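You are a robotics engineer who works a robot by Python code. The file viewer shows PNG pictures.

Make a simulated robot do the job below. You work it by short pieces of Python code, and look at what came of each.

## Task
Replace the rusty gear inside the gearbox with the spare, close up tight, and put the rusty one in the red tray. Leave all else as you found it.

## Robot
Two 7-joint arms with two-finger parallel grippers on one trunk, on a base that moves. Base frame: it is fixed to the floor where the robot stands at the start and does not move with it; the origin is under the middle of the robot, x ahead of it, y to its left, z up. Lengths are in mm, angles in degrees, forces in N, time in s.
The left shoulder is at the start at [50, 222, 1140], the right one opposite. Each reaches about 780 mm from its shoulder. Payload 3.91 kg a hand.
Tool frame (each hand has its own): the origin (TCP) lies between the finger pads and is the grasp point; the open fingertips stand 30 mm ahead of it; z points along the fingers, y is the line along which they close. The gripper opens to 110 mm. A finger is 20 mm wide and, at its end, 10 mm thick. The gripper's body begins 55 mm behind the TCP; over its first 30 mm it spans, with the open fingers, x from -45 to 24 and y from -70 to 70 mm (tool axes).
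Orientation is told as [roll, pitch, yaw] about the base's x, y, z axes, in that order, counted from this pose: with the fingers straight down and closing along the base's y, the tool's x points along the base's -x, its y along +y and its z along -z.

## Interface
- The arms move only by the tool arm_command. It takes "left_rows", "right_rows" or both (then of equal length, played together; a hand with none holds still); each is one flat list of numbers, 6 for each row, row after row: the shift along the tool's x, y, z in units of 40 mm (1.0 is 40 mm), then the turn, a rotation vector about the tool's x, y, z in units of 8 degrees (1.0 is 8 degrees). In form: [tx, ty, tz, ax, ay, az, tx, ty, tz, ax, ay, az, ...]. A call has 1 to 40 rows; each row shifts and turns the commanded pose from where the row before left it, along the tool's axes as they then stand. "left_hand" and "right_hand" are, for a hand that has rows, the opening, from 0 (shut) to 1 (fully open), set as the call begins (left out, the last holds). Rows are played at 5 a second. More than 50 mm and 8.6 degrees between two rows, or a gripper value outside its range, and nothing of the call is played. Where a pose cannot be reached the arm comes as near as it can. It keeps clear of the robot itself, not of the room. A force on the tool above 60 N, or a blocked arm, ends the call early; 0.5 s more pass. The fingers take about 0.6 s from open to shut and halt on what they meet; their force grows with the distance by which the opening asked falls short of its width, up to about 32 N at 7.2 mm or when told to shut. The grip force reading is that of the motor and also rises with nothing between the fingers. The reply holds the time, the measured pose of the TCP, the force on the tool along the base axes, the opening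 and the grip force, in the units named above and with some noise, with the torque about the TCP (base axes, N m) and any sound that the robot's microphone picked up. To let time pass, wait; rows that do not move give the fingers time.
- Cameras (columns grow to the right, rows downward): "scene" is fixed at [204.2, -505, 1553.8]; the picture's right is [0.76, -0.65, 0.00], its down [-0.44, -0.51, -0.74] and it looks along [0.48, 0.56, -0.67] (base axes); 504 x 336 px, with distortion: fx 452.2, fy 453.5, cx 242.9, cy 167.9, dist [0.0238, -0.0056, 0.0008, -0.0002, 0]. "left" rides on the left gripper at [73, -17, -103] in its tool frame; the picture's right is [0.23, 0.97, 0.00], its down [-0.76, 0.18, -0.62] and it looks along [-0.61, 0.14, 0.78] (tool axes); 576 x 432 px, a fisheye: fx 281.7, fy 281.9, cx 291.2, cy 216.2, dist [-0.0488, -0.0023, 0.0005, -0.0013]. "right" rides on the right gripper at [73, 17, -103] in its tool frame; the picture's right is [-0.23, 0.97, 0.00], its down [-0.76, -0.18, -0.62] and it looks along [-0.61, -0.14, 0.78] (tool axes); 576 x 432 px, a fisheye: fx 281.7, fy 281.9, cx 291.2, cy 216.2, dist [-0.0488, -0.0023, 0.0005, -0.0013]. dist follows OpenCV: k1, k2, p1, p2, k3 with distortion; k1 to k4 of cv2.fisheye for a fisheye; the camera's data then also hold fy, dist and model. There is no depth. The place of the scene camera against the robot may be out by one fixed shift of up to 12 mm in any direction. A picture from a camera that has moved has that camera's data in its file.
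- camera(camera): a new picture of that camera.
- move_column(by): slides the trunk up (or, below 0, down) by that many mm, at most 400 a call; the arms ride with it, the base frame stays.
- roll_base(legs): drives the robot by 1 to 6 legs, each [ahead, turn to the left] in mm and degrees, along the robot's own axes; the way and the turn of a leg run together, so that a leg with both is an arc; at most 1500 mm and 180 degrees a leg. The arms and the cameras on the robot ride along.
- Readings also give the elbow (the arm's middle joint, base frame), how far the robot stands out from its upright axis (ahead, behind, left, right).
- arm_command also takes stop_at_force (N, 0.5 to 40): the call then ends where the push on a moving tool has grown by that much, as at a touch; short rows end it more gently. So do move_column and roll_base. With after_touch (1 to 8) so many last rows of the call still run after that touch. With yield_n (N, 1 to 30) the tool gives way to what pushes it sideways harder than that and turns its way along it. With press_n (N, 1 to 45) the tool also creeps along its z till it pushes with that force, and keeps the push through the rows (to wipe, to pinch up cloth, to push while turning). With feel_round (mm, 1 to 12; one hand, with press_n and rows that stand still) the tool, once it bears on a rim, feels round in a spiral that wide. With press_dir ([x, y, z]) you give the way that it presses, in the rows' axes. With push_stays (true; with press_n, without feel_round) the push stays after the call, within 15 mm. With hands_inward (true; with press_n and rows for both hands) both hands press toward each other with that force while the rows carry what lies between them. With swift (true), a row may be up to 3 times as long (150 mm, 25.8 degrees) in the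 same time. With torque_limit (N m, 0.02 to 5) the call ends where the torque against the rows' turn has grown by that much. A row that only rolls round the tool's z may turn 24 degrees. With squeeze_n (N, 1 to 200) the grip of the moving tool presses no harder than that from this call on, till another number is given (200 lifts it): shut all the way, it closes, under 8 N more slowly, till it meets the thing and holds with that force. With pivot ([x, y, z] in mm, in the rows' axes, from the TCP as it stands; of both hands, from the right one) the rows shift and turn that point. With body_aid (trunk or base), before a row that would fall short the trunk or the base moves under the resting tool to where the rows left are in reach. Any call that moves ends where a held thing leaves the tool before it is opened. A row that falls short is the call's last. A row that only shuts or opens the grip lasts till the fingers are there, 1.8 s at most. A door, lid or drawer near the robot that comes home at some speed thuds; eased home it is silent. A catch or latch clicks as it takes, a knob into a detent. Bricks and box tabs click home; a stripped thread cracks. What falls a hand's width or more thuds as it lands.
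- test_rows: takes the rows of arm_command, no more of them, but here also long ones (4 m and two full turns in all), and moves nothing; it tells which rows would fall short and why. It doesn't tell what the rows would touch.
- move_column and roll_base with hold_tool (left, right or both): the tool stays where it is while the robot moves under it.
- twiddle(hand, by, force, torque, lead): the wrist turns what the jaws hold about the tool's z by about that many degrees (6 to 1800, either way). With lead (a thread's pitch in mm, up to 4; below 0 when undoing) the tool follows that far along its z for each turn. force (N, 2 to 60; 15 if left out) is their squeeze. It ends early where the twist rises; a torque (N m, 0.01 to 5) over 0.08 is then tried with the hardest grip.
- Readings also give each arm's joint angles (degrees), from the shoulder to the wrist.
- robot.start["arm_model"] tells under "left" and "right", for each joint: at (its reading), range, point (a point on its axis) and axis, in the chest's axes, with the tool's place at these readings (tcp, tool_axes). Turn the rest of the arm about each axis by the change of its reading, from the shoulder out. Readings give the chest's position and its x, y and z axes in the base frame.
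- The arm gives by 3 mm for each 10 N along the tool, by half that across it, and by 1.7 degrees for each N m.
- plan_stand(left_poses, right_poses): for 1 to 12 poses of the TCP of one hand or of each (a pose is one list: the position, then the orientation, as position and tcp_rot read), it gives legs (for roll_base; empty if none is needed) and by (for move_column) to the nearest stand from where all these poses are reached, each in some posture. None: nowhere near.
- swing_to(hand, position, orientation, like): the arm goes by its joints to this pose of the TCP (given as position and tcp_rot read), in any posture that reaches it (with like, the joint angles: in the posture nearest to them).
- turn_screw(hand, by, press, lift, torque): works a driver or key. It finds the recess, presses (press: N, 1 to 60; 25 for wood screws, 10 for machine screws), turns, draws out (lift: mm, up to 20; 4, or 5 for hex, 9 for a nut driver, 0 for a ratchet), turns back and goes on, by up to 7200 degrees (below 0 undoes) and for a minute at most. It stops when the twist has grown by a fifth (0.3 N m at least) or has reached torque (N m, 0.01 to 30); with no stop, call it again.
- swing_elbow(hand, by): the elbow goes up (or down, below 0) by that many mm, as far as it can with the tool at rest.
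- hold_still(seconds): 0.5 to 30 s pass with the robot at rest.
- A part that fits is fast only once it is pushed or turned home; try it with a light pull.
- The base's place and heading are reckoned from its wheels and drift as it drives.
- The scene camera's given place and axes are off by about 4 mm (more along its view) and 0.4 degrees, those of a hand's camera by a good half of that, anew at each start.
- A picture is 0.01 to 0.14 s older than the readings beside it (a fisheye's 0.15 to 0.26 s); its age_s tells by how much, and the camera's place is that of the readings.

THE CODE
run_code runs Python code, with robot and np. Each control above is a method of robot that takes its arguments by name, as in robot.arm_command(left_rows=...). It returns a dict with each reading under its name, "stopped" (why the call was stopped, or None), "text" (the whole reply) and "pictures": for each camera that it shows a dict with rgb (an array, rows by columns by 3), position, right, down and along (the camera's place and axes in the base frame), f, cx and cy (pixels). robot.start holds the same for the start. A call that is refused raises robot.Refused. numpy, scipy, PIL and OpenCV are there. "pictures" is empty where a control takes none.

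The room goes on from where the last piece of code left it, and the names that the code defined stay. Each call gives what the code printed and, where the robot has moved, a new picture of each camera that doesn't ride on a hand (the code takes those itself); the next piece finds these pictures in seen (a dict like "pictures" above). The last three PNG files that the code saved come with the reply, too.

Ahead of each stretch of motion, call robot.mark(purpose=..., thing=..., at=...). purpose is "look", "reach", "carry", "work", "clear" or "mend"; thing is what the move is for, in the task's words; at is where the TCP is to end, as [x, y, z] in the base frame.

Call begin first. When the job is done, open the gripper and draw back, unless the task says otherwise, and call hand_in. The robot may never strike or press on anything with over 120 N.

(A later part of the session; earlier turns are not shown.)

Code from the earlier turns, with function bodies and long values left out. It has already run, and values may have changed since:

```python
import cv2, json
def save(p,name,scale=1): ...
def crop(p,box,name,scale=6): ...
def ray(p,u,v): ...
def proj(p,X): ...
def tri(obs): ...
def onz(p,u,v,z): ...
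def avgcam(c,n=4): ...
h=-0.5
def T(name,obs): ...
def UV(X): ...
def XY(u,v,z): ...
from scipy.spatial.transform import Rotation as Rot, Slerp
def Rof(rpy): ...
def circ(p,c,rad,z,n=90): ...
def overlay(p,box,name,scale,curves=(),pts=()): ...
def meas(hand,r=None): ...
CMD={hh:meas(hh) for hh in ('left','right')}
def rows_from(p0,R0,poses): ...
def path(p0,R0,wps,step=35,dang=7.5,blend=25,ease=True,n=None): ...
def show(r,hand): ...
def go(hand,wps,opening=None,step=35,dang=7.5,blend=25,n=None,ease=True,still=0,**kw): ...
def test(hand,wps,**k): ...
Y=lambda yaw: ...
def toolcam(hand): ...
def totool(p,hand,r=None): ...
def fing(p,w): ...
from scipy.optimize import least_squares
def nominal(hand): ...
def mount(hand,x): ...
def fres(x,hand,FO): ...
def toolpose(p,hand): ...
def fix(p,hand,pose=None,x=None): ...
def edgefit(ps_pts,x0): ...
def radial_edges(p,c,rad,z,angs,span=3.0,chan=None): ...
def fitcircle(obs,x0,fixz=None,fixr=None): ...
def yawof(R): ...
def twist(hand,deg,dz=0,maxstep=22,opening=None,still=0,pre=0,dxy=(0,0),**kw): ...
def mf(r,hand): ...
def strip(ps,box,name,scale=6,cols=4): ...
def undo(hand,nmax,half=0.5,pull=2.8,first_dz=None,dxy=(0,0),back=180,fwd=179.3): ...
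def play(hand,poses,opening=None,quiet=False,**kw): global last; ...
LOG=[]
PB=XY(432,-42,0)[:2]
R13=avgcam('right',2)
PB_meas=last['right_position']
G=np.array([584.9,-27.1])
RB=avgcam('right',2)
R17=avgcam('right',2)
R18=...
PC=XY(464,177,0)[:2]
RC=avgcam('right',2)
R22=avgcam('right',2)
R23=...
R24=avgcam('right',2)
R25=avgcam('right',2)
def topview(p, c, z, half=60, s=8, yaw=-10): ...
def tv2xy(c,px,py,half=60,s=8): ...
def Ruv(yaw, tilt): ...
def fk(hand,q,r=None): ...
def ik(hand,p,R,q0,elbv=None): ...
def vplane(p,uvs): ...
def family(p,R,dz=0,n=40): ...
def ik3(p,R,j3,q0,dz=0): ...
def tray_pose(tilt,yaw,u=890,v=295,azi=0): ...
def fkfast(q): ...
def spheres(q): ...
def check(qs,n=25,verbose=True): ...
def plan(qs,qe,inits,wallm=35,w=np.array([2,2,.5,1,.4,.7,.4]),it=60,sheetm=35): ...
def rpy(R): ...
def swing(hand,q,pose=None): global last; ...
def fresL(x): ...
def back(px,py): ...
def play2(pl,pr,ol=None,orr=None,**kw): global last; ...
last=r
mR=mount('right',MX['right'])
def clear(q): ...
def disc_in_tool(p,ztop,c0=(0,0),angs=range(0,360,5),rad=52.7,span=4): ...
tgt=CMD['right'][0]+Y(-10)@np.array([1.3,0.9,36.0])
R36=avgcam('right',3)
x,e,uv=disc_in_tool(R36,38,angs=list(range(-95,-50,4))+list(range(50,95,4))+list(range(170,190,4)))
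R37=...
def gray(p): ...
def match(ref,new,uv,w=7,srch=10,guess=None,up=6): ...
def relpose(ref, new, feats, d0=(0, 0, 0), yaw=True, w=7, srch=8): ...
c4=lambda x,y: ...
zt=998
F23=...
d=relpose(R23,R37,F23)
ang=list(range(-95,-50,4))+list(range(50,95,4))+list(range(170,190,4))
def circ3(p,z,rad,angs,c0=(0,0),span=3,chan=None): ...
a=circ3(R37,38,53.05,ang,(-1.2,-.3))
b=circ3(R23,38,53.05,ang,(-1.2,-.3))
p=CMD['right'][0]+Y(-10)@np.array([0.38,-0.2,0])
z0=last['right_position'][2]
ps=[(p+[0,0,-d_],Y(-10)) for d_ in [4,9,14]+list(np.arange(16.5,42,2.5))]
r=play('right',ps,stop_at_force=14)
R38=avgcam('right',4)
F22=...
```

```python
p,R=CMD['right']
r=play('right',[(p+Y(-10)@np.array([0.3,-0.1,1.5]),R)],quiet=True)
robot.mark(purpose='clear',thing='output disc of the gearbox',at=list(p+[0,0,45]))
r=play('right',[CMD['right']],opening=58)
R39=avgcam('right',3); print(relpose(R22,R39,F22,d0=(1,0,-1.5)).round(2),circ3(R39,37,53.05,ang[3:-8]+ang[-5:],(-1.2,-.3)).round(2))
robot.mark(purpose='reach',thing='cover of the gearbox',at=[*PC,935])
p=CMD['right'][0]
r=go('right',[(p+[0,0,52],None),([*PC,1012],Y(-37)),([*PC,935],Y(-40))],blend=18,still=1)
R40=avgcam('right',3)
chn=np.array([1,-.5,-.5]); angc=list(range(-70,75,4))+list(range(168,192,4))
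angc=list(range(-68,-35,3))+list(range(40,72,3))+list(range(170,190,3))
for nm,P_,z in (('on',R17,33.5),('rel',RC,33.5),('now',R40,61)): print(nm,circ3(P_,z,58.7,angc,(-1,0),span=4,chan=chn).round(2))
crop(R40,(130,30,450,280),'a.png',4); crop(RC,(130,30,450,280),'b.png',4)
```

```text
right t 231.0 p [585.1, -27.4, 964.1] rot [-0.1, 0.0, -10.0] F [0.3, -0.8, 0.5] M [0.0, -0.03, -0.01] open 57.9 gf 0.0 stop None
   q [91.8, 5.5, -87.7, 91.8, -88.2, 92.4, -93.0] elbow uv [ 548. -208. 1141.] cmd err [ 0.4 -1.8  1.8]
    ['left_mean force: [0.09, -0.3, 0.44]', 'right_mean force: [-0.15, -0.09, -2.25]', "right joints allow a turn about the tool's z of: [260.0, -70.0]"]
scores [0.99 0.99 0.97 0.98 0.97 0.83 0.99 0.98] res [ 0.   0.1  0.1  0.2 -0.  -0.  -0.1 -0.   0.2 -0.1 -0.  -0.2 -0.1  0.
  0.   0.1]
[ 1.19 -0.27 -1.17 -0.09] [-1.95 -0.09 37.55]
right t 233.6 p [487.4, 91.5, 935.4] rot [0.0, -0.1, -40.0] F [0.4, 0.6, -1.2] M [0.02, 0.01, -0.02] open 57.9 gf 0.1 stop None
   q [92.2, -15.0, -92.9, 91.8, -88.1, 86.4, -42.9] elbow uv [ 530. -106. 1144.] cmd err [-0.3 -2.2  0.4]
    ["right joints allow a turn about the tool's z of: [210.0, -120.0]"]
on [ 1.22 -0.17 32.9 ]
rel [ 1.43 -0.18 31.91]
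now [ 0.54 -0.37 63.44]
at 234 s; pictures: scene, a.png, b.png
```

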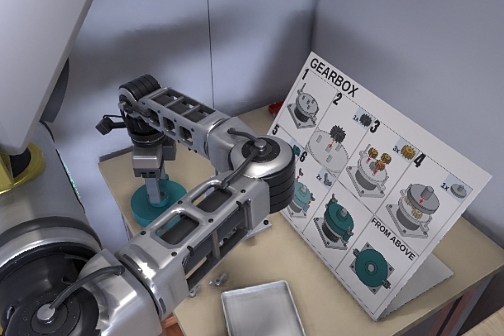

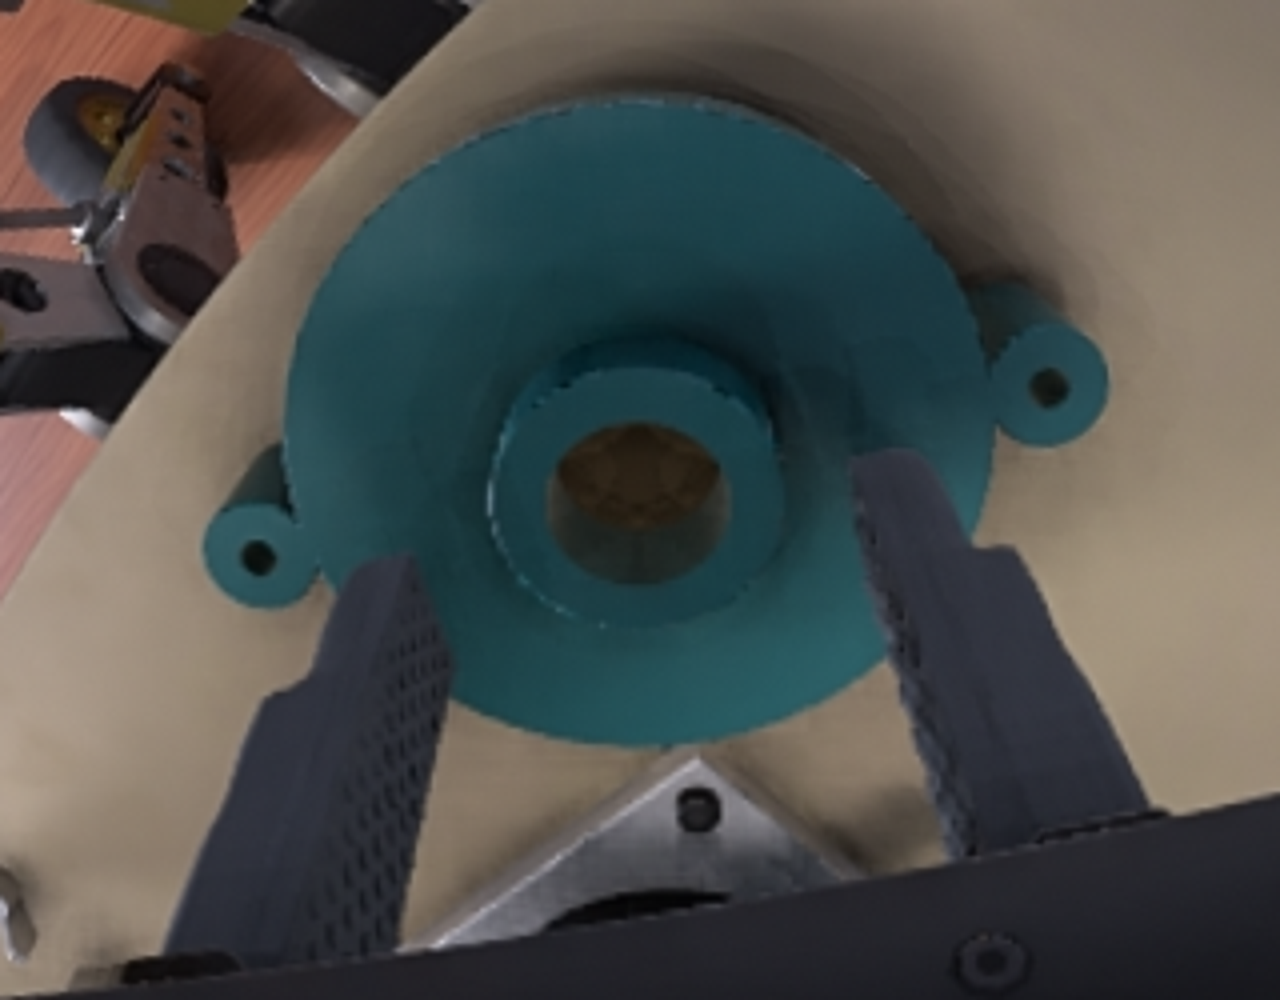

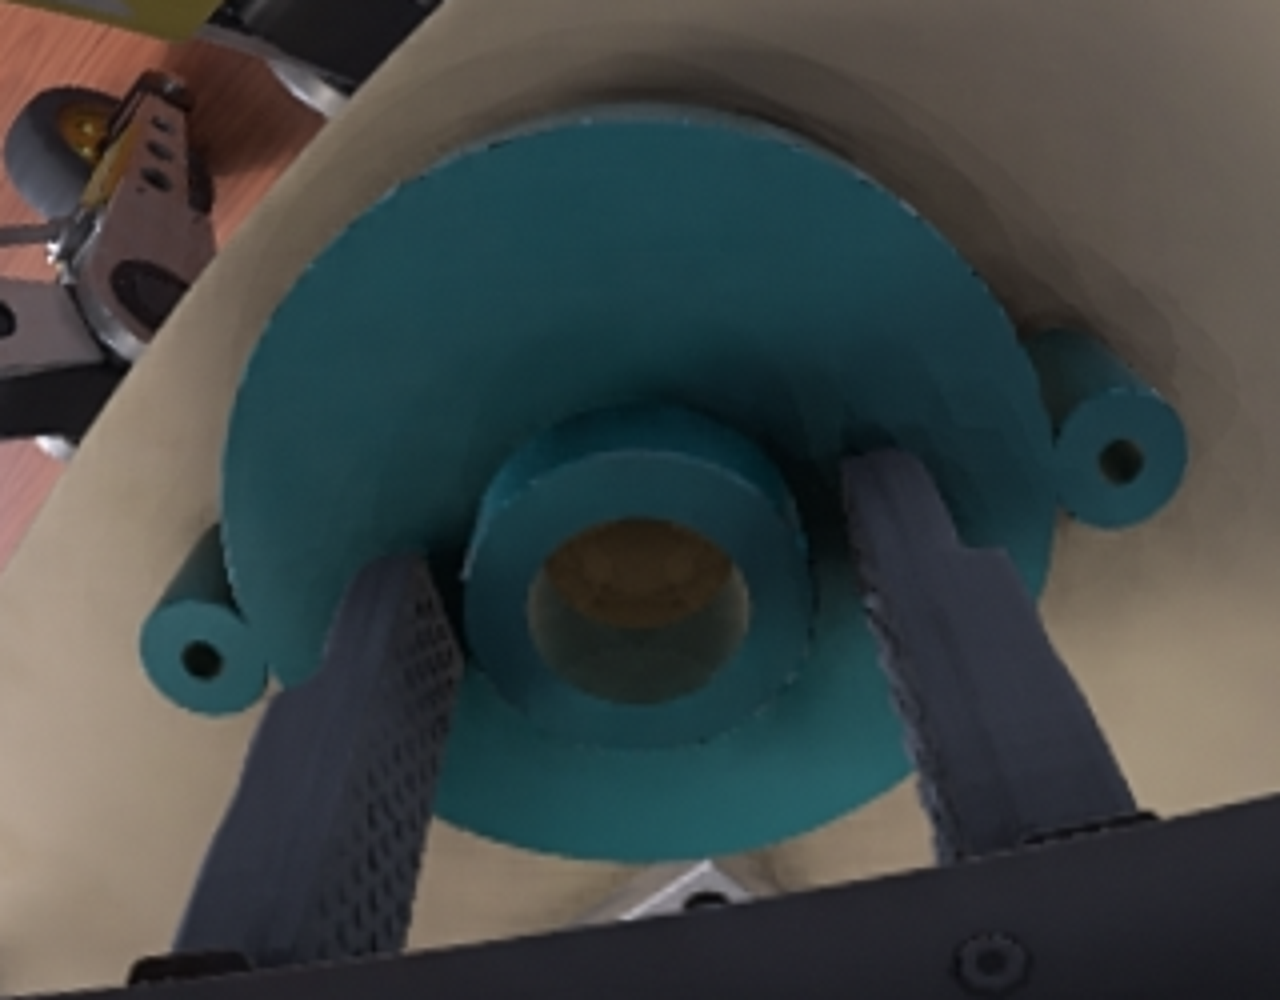

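```python
FC=[(*c4(201,660),36),(*c4(1120,461),36)]
d=relpose(RC,R40,FC,d0=(-.8,-.2,30),w=6); print(d.round(2))
tgt=CMD['right'][0]+Y(-40)@np.array([d[0],d[1],min(d[2]-.7,30)])
r=go('right',[(tgt+[0,0,14],None),(tgt,None)],opening=54,step=14,blend=5)
r=play('right',[CMD['right']]*2,opening=0)
R41=avgcam('right',3)
FH=[(130+202/4+h,50+574/4+h,36),(130+1120/4+h,50+382/4+h,36)]
print(relpose(R18,R41,FH,w=6).round(2))
if 41<r['right_opening']<46:
    GD=np.array([586.6,-26.4])
    robot.mark(purpose='carry',thing='cover of the gearbox',at=[*GD,967])
    p=CMD['right'][0]
    r=go('right',[(p+[0,0,135],Y(-36)),([*GD,p[2]+135],Y(-10)),([*GD,p[2]+106],None)],blend=12,step=30,still=1)
    R42=avgcam('right',4)
    crop(R42,(130,30,450,280),'a.png',4); crop(R18,(130,30,450,280),'b.png',4)
```

```text
scores [0.96 0.95] res [ 0.  0. -0. -0.]
[-0.74 -0.25 33.15  0.43]
right t 234.9 p [487.8, 90.9, 906.8] rot [0.0, -0.1, -40.0] F [0.1, 0.4, 4.4] M [-0.14, 0.09, 0.02] open 54.0 gf 0.1 stop None
   q [89.5, -15.1, -96.4, 91.4, -90.7, 83.7, -43.0] elbow uv [ 529. -105. 1131.] cmd err [-0.3 -2.2  1.8]
    ["right joints allow a turn about the tool's z of: [220.0, -120.0]"]
right t 235.7 p [488.1, 91.3, 907.0] rot [-0.1, 0.0, -40.0] F [0.6, -1.1, 2.4] M [-0.04, 0.06, -0.01] open 43.7 gf 31.9 stop None
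   q [89.5, -15.2, -96.4, 91.1, -90.6, 83.8, -43.2] elbow uv [ 527. -104. 1131.] cmd err [ 0.  -1.8  2. ]
    ['left_mean force: [-0.03, 0.0, 0.02]', 'right_mean force: [0.24, -0.5, 3.49]', "right joints allow a turn about the tool's z of: [220.0, -120.0]"]
scores [0.98 0.98] res [-0. -0.  0.  0.]
[ 1.05  0.11 -0.89 -0.16]
right t 238.8 p [587.8, -28.3, 1012.4] rot [0.1, -0.1, -10.1] F [-0.1, -0.2, -1.7] M [0.05, 0.0, -0.03] open 43.7 gf 31.7 stop None
   q [95.2, 5.2, -83.0, 90.2, -84.9, 97.3, -93.9] elbow uv [ 544. -208. 1161.] cmd err [ 1.2 -1.9  1.4]
    ["right joints allow a turn about the tool's z of: [270.0, -70.0]"]
at 239 s; pictures: scene, a.png, b.png
```

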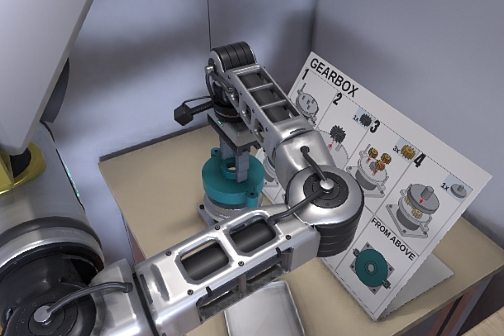

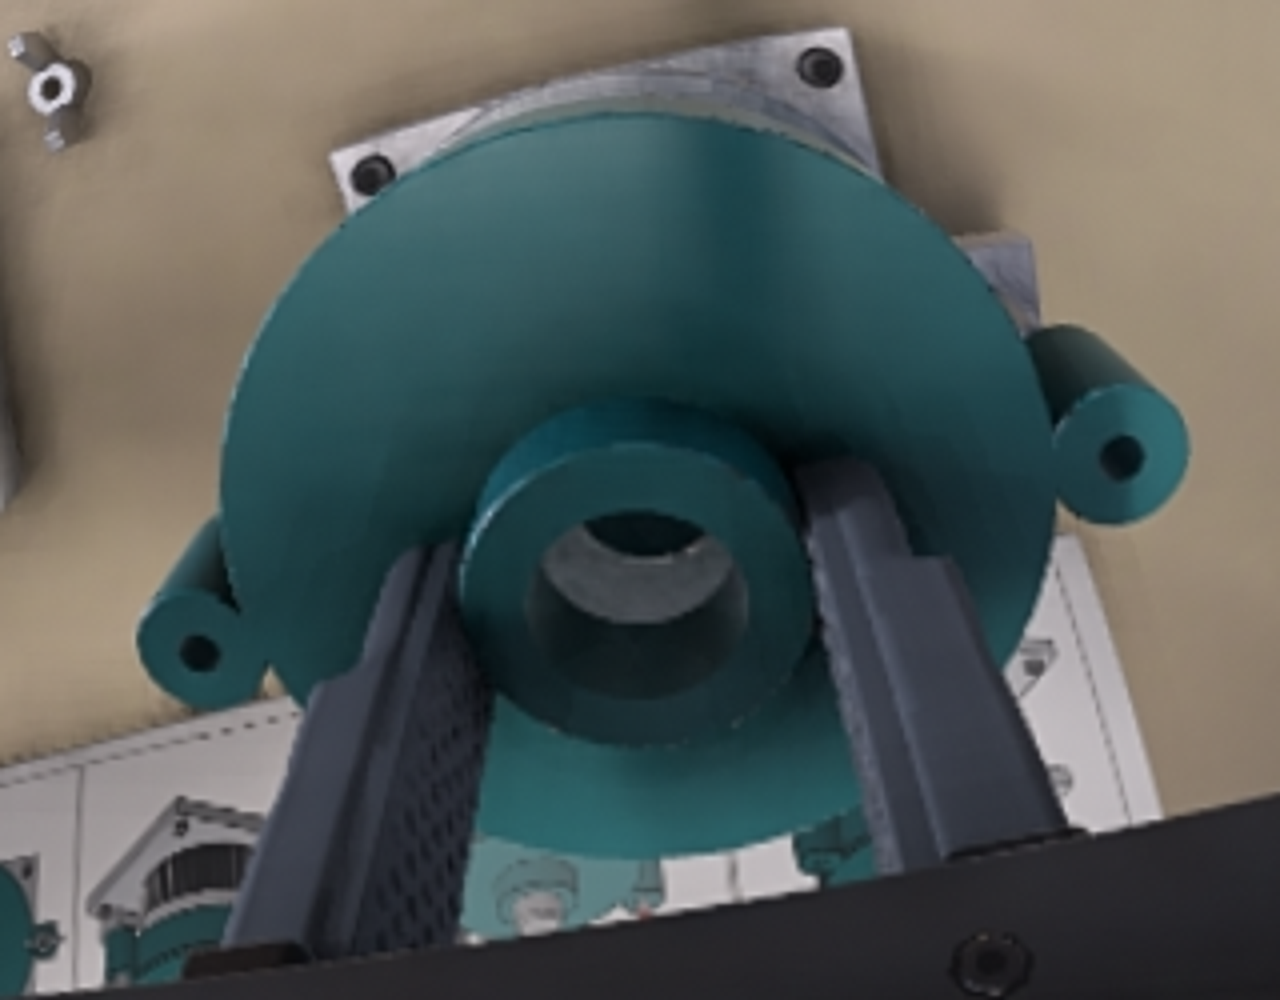

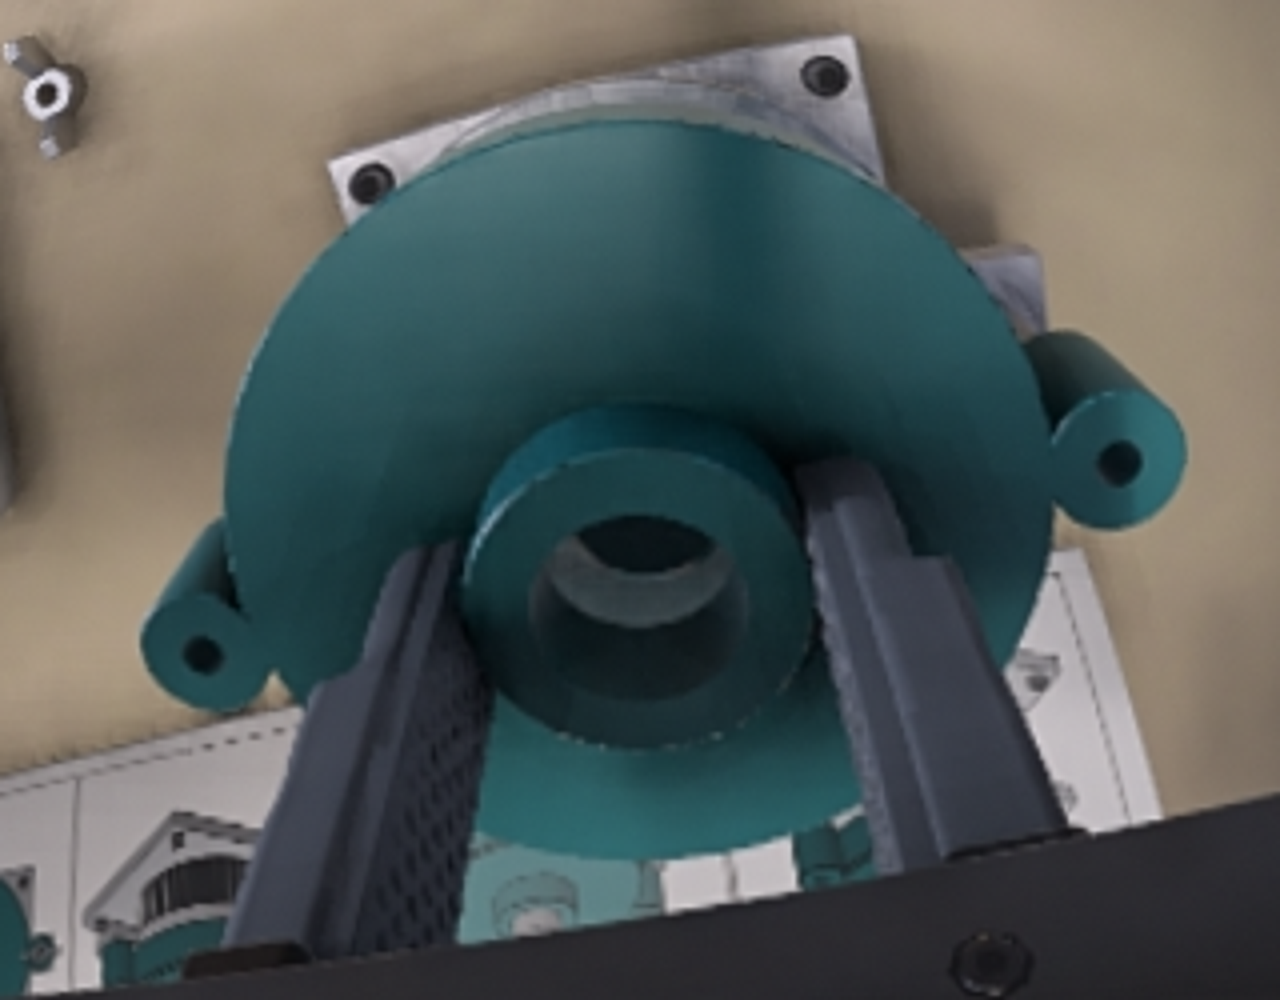

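```python
zt=1009
F18=[(*c4(370,184),zt-860),(*c4(825,76),zt-860),(*c4(854,38),zt-856),(*c4(332,162),zt-856),(*c4(1037,252),zt-908),(*c4(47,94),zt-860),(*c4(1078,552),zt-848)]
d1=relpose(R18,R42,F18,d0=(0,0,4)); d2=relpose(R18,R42,FH,w=6); print('scene',d1.round(2),'cover',d2.round(2))
c45=lambda x,y:(130+x/4+h,50+y/4+h)
F17=[(*c45(322,146),968-860),(*c45(856,17),968-860),(*c45(277,122),968-856),(*c45(1110,240),968-908),(*c45(1130,560),968-848)]
print('17->18',relpose(R17,R18,F17,d0=(0,0,41),w=6).round(2))
```

```text
scores [0.99 0.99 0.99 0.99 0.85 0.98 0.87] res [-0.2  0.2  0.4  0.4  0.2  0.4 -0.   0.1  0.2 -1.5 -0.3 -0.1 -1.1 -0.9]
scores [0.99 0.99] res [-0. -0.  0.  0.]
scene [ 1.52 -0.13  3.03  0.01] cover [ 1.    0.05 -0.78 -0.17]
scores [0.82 0.68 0.93 0.94 0.91] res [-0.1 -0.1  0.5  0.1  0.2  0.3 -0.4 -6.2  0.1  1.4]
17->18 [ 0.68  0.57 40.01  0.13]
at 239 s; pictures: none, as the robot has not moved
```

```python
p=CMD['right'][0]+Y(-10)@np.array([0.9,0.1,0]); z0=last['right_position'][2]; Rn=Y(-10.15)
robot.mark(purpose='work',thing='cover of the gearbox',at=list(p+[0,0,-44]))
ps=[(p+[0,0,-d_],Rn) for d_ in [1.5,4,6.5,9,11.5,14,17,20,23,26,29,32,35,38,41,43.5,46,48.5,51,53]]
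r=play('right',ps,stop_at_force=14)
if r['stopped']: CMD['right']=(np.array([p[0],p[1],r['right_position'][2]]),Rn)
print('went down',z0-r['right_position'][2])
R43=avgcam('right',4); crop(R43,(130,50,450,280),'a.png',4)
print(relpose(R17,R43,F17+[(*c45(185,612),968-944),(*c45(1152,418),968-944)],d0=(1,0,43-(z0-r['right_position'][2])),w=6).round(2),relpose(R18,R43,FH[:2],w=12).round(2))
```

```text
right t 243.4 p [587.1, -27.1, 967.7] rot [0.1, -0.2, -10.1] F [2.7, 1.3, -1.6] M [0.01, -0.08, 0.01] open 43.7 gf 32.4 stop stopped in row 20 (right hand): the force on the tool changed by as much as was asked; the commanded pose now lies on the row's line, as far along as the tool got
   q [91.0, 5.8, -86.6, 92.1, -89.1, 93.2, -93.1] elbow uv [ 544. -214. 1141.] cmd err [ 1.2 -0.9 -0. ]
    ["right joints allow a turn about the tool's z of: [260.0, -70.0]", "stopped in row 20 (right hand): the force on the tool changed by as much as was asked; the commanded pose now lies on the row's line, as far along as the tool got"]
went down 44.69999999999993
scores [0.97 0.98 0.99 0.97 0.98 0.96 0.98] res [ 0.2  0.2  0.   0.2  0.3  0.1 -0.1 -0.4  0.1  0.9 -0.6 -0.1  0.1 -0.1]
scores [0.51 0.51] res [-0.  0.  0. -0.]
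[ 0.71 -0.44 -0.92 -0.2 ] [0. 0. 0. 0.]
at 243 s; pictures: scene, a.png
```

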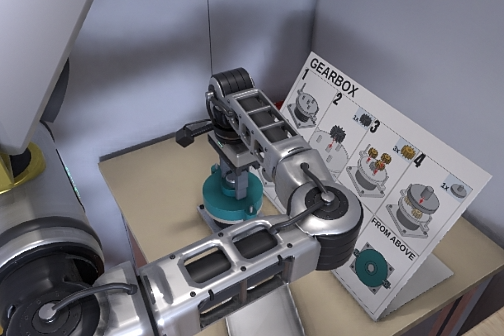

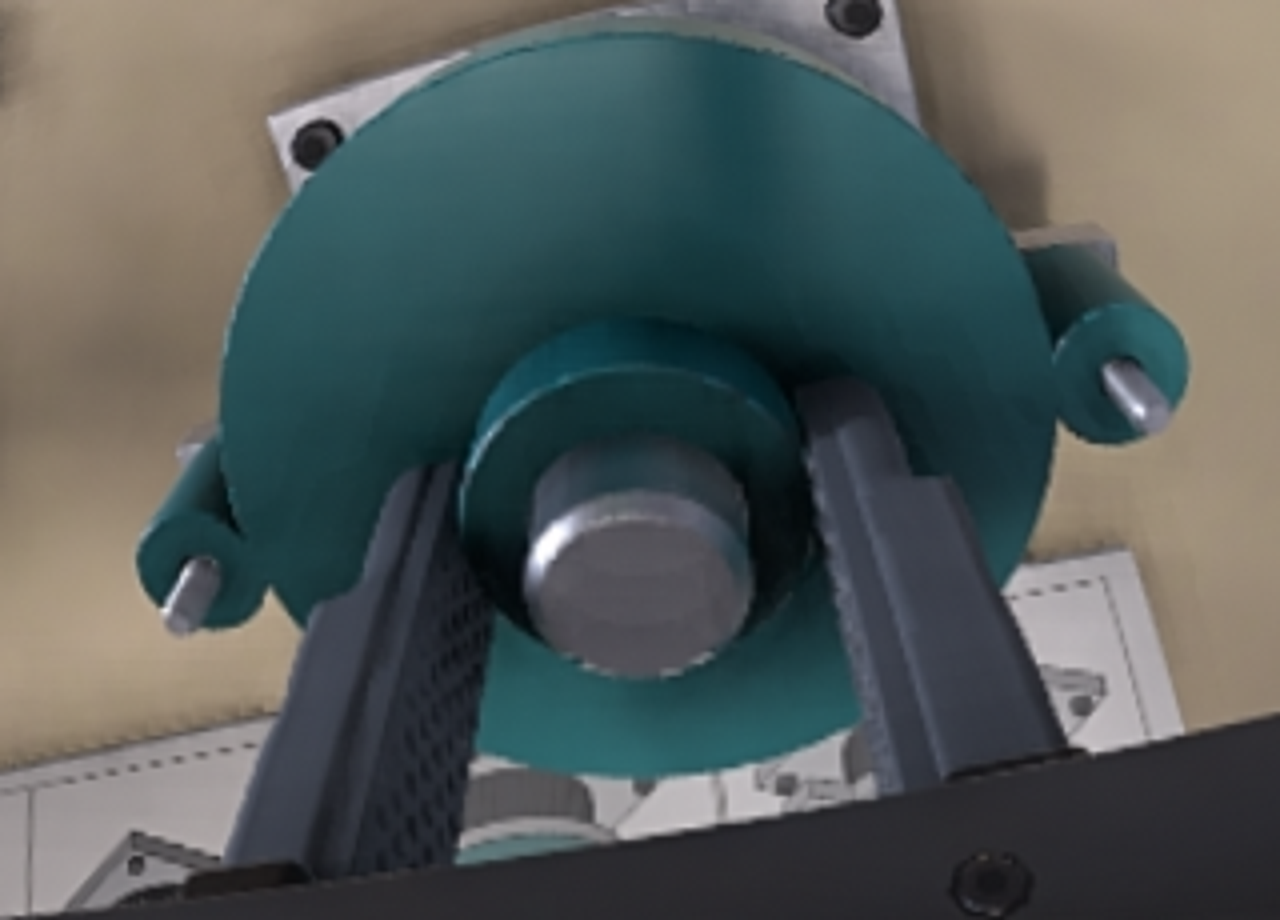

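```python
p,R=CMD['right']
robot.mark(purpose='clear',thing='cover of the gearbox',at=list(p+[0,0,45]))
r=play('right',[(p+[0,0,-0.4],R)],opening=54,quiet=True)
r=go('right',[(p+[0,0,30],None)],n=3,quiet=True)
robot.mark(purpose='reach',thing='left wing nut of the gearbox',at=[*PB,905])
PBc=np.array(PB_meas[:2])+[0.3,1.7]
r=go('right',[(p+[0,0,50],None),([*PBc,1005],Y(-10)),([*PBc,905],Y(-10))],blend=25,still=1,opening=None)
R44=avgcam('right',3)
crop(R44,(230,90,360,270),'a.png',6); crop(RB,(230,90,360,270),'b.png',6)
```

```text
right t 247.7 p [415.5, -118.7, 903.2] rot [-0.3, -0.1, -10.1] F [1.1, -0.3, -0.5] M [-0.01, 0.01, 0.02] open 53.8 gf 0.1 stop None
   q [81.9, 26.9, -93.5, 138.3, -100.0, 90.9, -67.9] elbow uv [ 523. -318. 1097.] cmd err [-1.7 -2.1 -1.8]
    ["right joints allow a turn about the tool's z of: [240.0, -100.0]"]
at 248 s; pictures: scene, a.png, b.png
```

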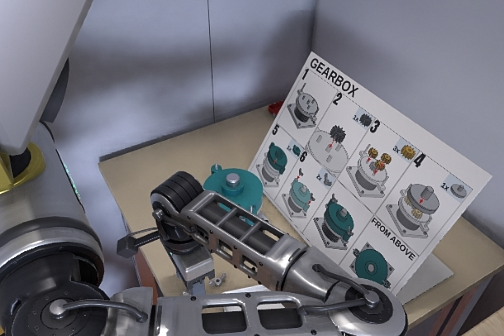

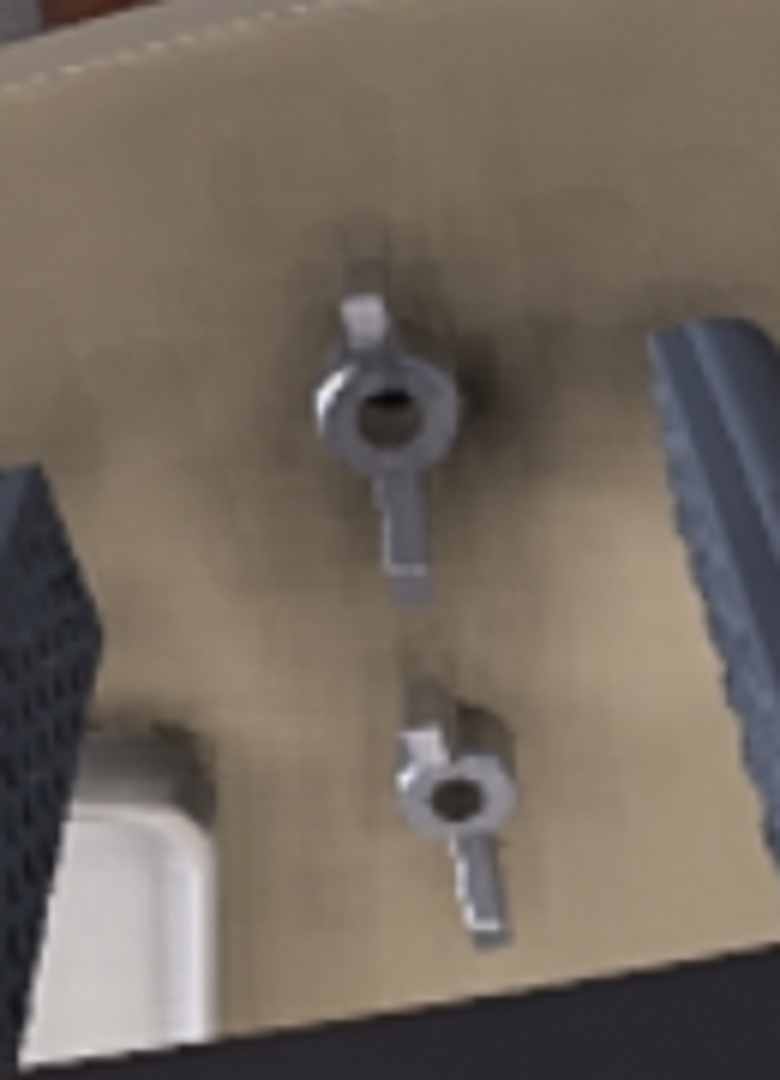

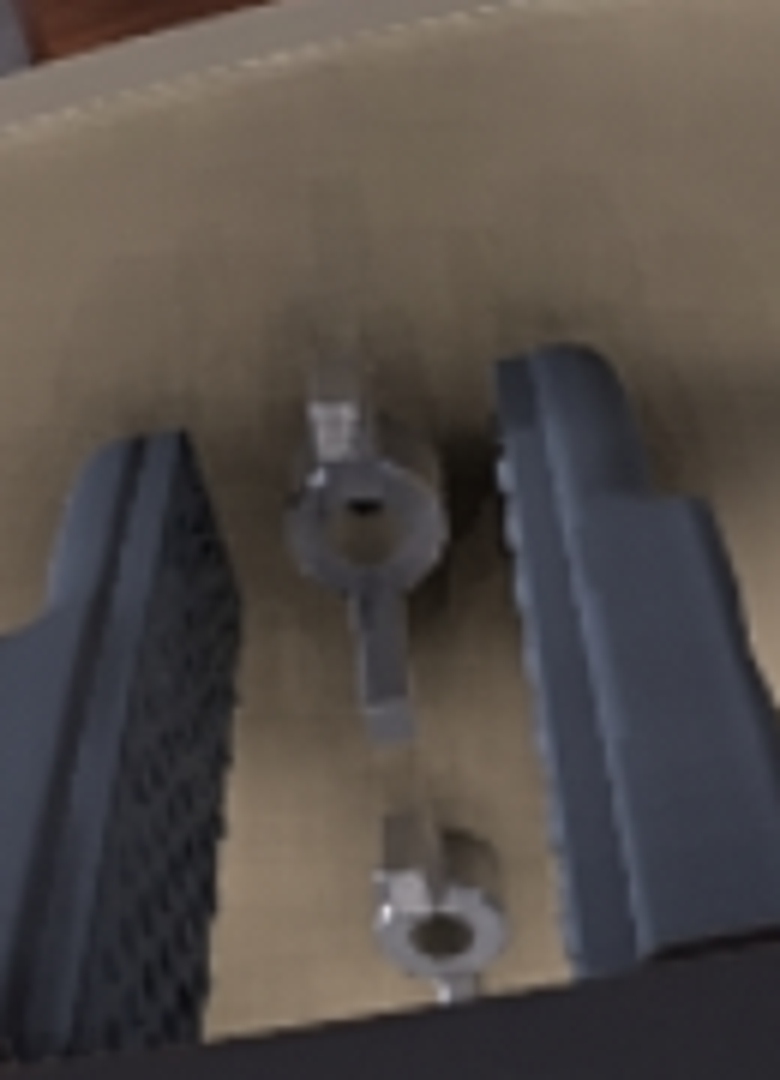

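```python
c6=lambda x,y:(230+x/6+h,90+y/6+h)
def solve_d(P,U,d0,zprior=None):
    f=lambda x:np.concatenate([(proj(mR,np.array(P)+x)-np.array(U)).ravel(),[] if zprior is None else [(x[2]-zprior)*.3]])
    s=least_squares(f,d0); print('res',s.fun.round(2)); return s.x
P=[onz(mR,*c6(365,533),24.5),onz(mR,*c6(440,935),24.5)]; print(P)
d=solve_d(P,[c6(388,417),c6(457,799)],[0,0,21],21.5); print(d.round(2))
w1=onz(mR,*c6(364,312),24.5+d[2]-9); w2=onz(mR,*c6(409,586),24.5+d[2]-9); wa=np.degrees(np.arctan2((w1-w2)[1],(w1-w2)[0])); print('wing angle in tool',wa)
nutc=P[0]+d
tgt=CMD['right'][0]+Y(-10)@np.array([nutc[0]-0.3,nutc[1],d[2]-0.5])
Rg=Y(-10-wa)
r=go('right',[(tgt+[0,0,12],Rg),(tgt,None)],opening=28,step=10,blend=4)
r=play('right',[CMD['right']]*2,opening=0)
R45=avgcam('right',3); crop(R45,(230,90,360,220),'a.png',8)
```

```text
[array([-1.37677184, -0.13894422, 24.5       ]), array([-50.71478247,  -3.74587227,  24.5       ])]
res [ 0.29 -0.08 -0.34  0.09  0.04]
[-0.06  2.51 21.64]
wing angle in tool 4.789782329544266
right t 249.0 p [420.3, -116.1, 881.6] rot [-0.3, 0.0, -14.9] F [0.6, 0.1, -0.9] M [0.0, 0.03, 0.01] open 27.8 gf 0.1 stop None
   q [79.4, 26.3, -96.0, 136.4, -104.2, 89.8, -64.0] elbow uv [ 519. -318. 1080.] cmd err [ 1.  -1.5 -2.3]
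    ["right joints allow a turn about the tool's z of: [240.0, -110.0]"]
right t 249.9 p [420.3, -116.0, 881.6] rot [-0.2, 0.0, -14.9] F [-0.1, -0.6, -0.2] M [0.0, 0.0, -0.01] open 12.8 gf 32.0 stop None
   q [79.4, 26.3, -96.0, 136.4, -104.2, 89.8, -64.0] elbow uv [ 519. -318. 1080.] cmd err [ 1.  -1.4 -2.3]
    ['left_mean force: [-0.06, -0.16, -0.01]', 'right_mean force: [-0.23, 0.14, 0.1]', "right joints allow a turn about the tool's z of: [240.0, -110.0]"]
at 250 s; pictures: scene, a.png
```

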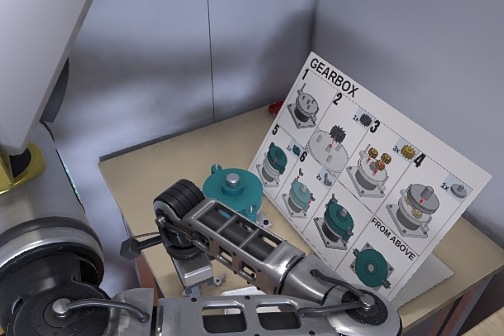

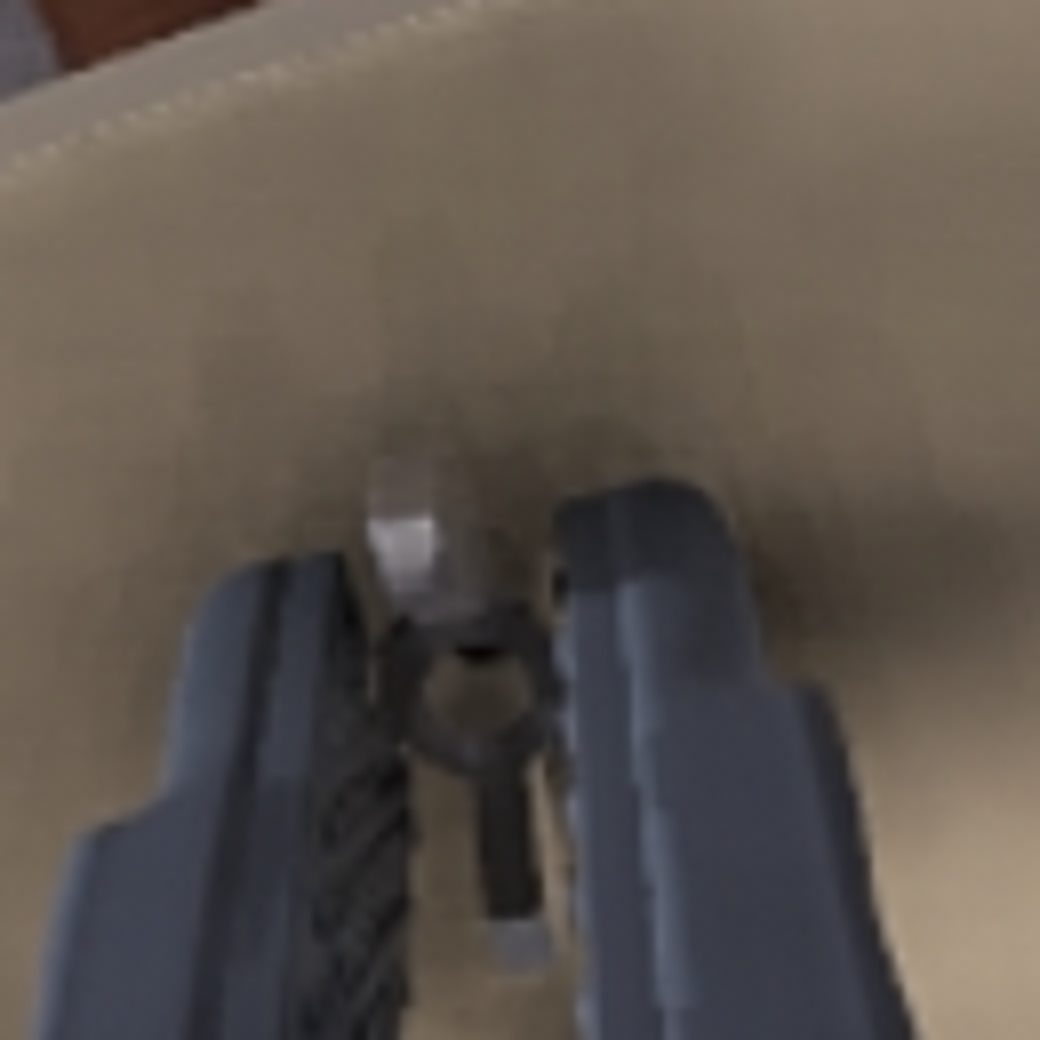

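```python
p=CMD['right'][0]; NLc=np.array([597.2,42.0])
robot.mark(purpose='carry',thing='left wing nut of the gearbox',at=[*NLc,972])
r=go('right',[(p+[0,0,130],Y(5)),([*NLc,1018],Y(46)),([*NLc,997],Y(50))],blend=30,still=1)
R46=avgcam('right',4)
crop(R46,(200,60,390,220),'a.png',6); crop(R13,(200,60,390,220),'b.png',6); save(R46,'right.png',2)
```

```text
right t 253.4 p [596.4, 40.3, 997.0] rot [0.1, -0.1, 49.9] F [1.2, -0.7, -0.6] M [0.0, 0.0, -0.03] open 12.8 gf 32.3 stop None
   q [93.0, -8.2, -82.9, 76.5, -88.6, 97.0, -154.6] elbow uv [ 537. -140. 1150.] cmd err [-0.8 -1.7  0. ]
    ["right joints allow a turn about the tool's z of: [330.0, -10.0]"]
at 253 s; pictures: scene, a.png, b.png, right.png
```

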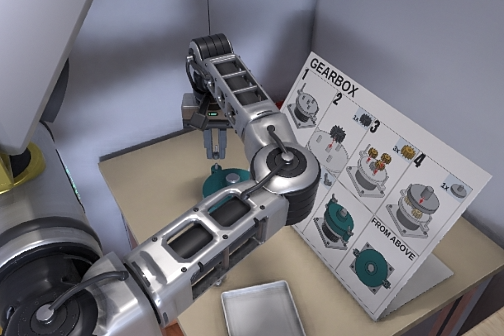

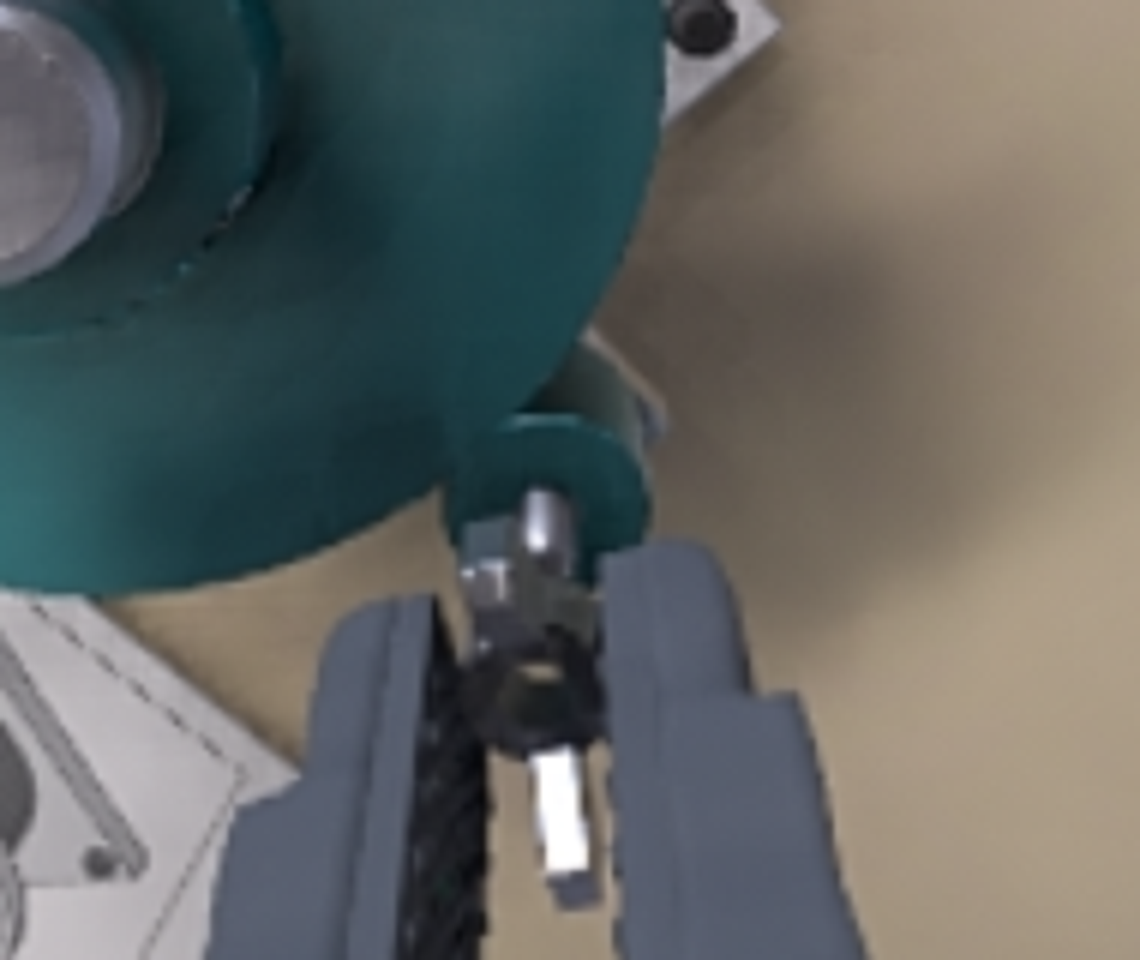

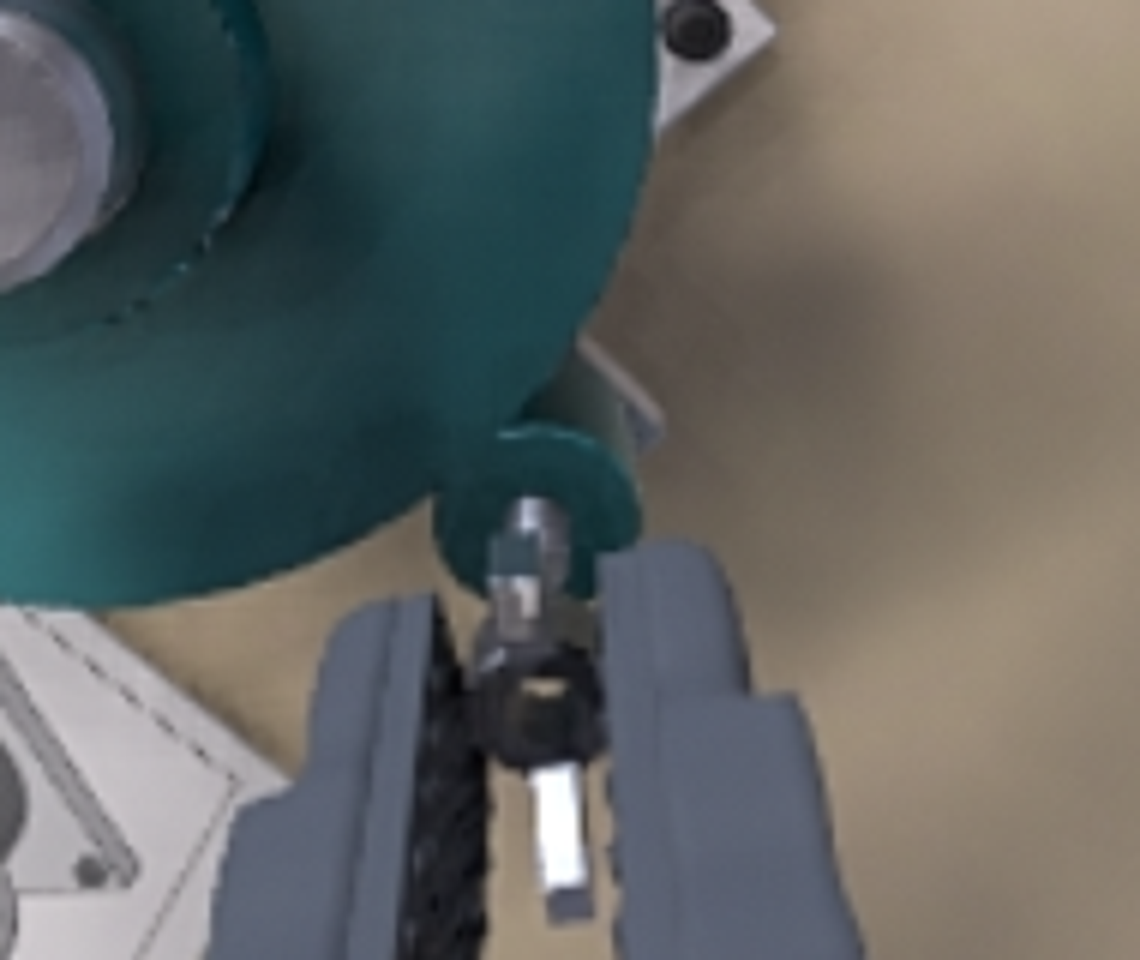

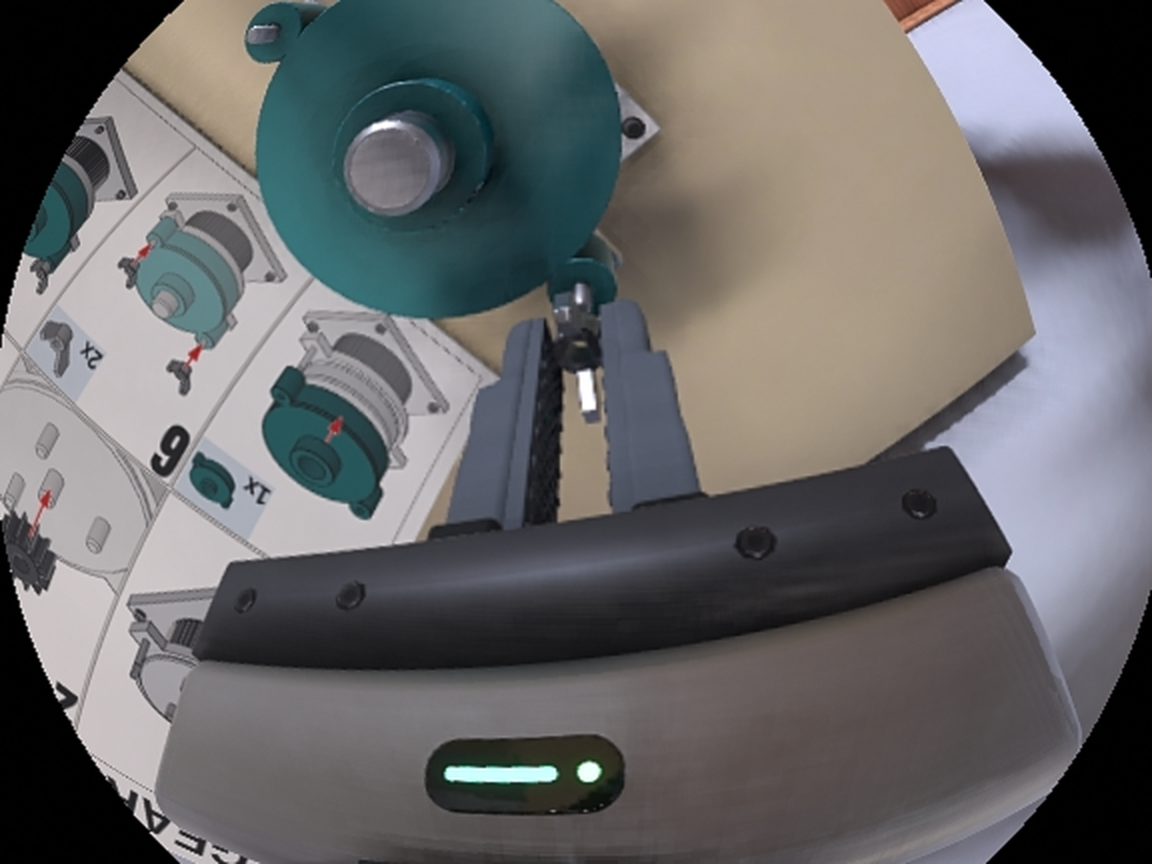

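```python
c6b=lambda x,y:(200+x/6+h,60+y/6+h)
F13=[(*c6b(697,30),997-860),(*c6b(772,31),997-856),(*c6b(655,425),997-908),(265/2,36/2,997-940),(*c6b(90,871),997-870)]
print('scene',relpose(R13,R46,F13,w=5).round(2))
for nm,P_ in (('R13',R13),('R46',R46),('LOGlast',LOG[-1])):
    z=63 if nm!='LOGlast' else 43
    # cover centre in the tool frame at yaw 50
    c0=Y(50).T@np.array([*(G-[596.4,40.1]),0]); 
    cc=circ3(P_,z,58.7,list(range(-150,-70,4))+list(range(-30,110,4)),c0[:2],span=4,chan=chn)
    print(nm,'cover',cc.round(2),'stud',(cc[:2]-c0[:2]/np.linalg.norm(c0)*68.1).round(2))
print('nut now',onz(mR,*c6b(540,693),24.5).round(2),'nut R13',onz(mR,*c6b(545,708),24.5).round(2), onz(mR,230+478/8+h,90+692/8+h,24.5).round(2))
overlay(R46,(260,110,330,200),'a.png',14,[circ(mR,(0,0),10.5,65.5),circ(mR,(0,0),3,65.5),circ(mR,(0,0),7,24.5),circ(mR,(0,0),3.3,24.5)])
overlay(R13,(260,110,330,200),'b.png',14,[circ(mR,(0,0),10.5,65.5),circ(mR,(0,0),3,65.5),circ(mR,(0,0),7,24.5),circ(mR,(0,0),3.3,24.5)])
```

```text
scores [0.98 0.99 0.83 0.97 0.99] res [-0.   0.1 -0.1 -0.1 -0.1 -0.1  0.1 -0.2  0.1  0.6]
scene [ 0.16  0.92  1.57 -0.26]
R13 cover [ 60.06 -34.85  60.24] stud [ 1.26 -0.5 ]
R46 cover [ 60.53 -33.91  61.92] stud [1.73 0.44]
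LOGlast cover [ 58.77 -34.37  41.68] stud [-0.03 -0.02]
nut now [ 0.7  -0.09 24.5 ] nut R13 [-8.80e-01 -2.00e-02  2.45e+01] [ 0.14 -0.36 24.5 ]
at 253 s; pictures: a.png, b.png
```

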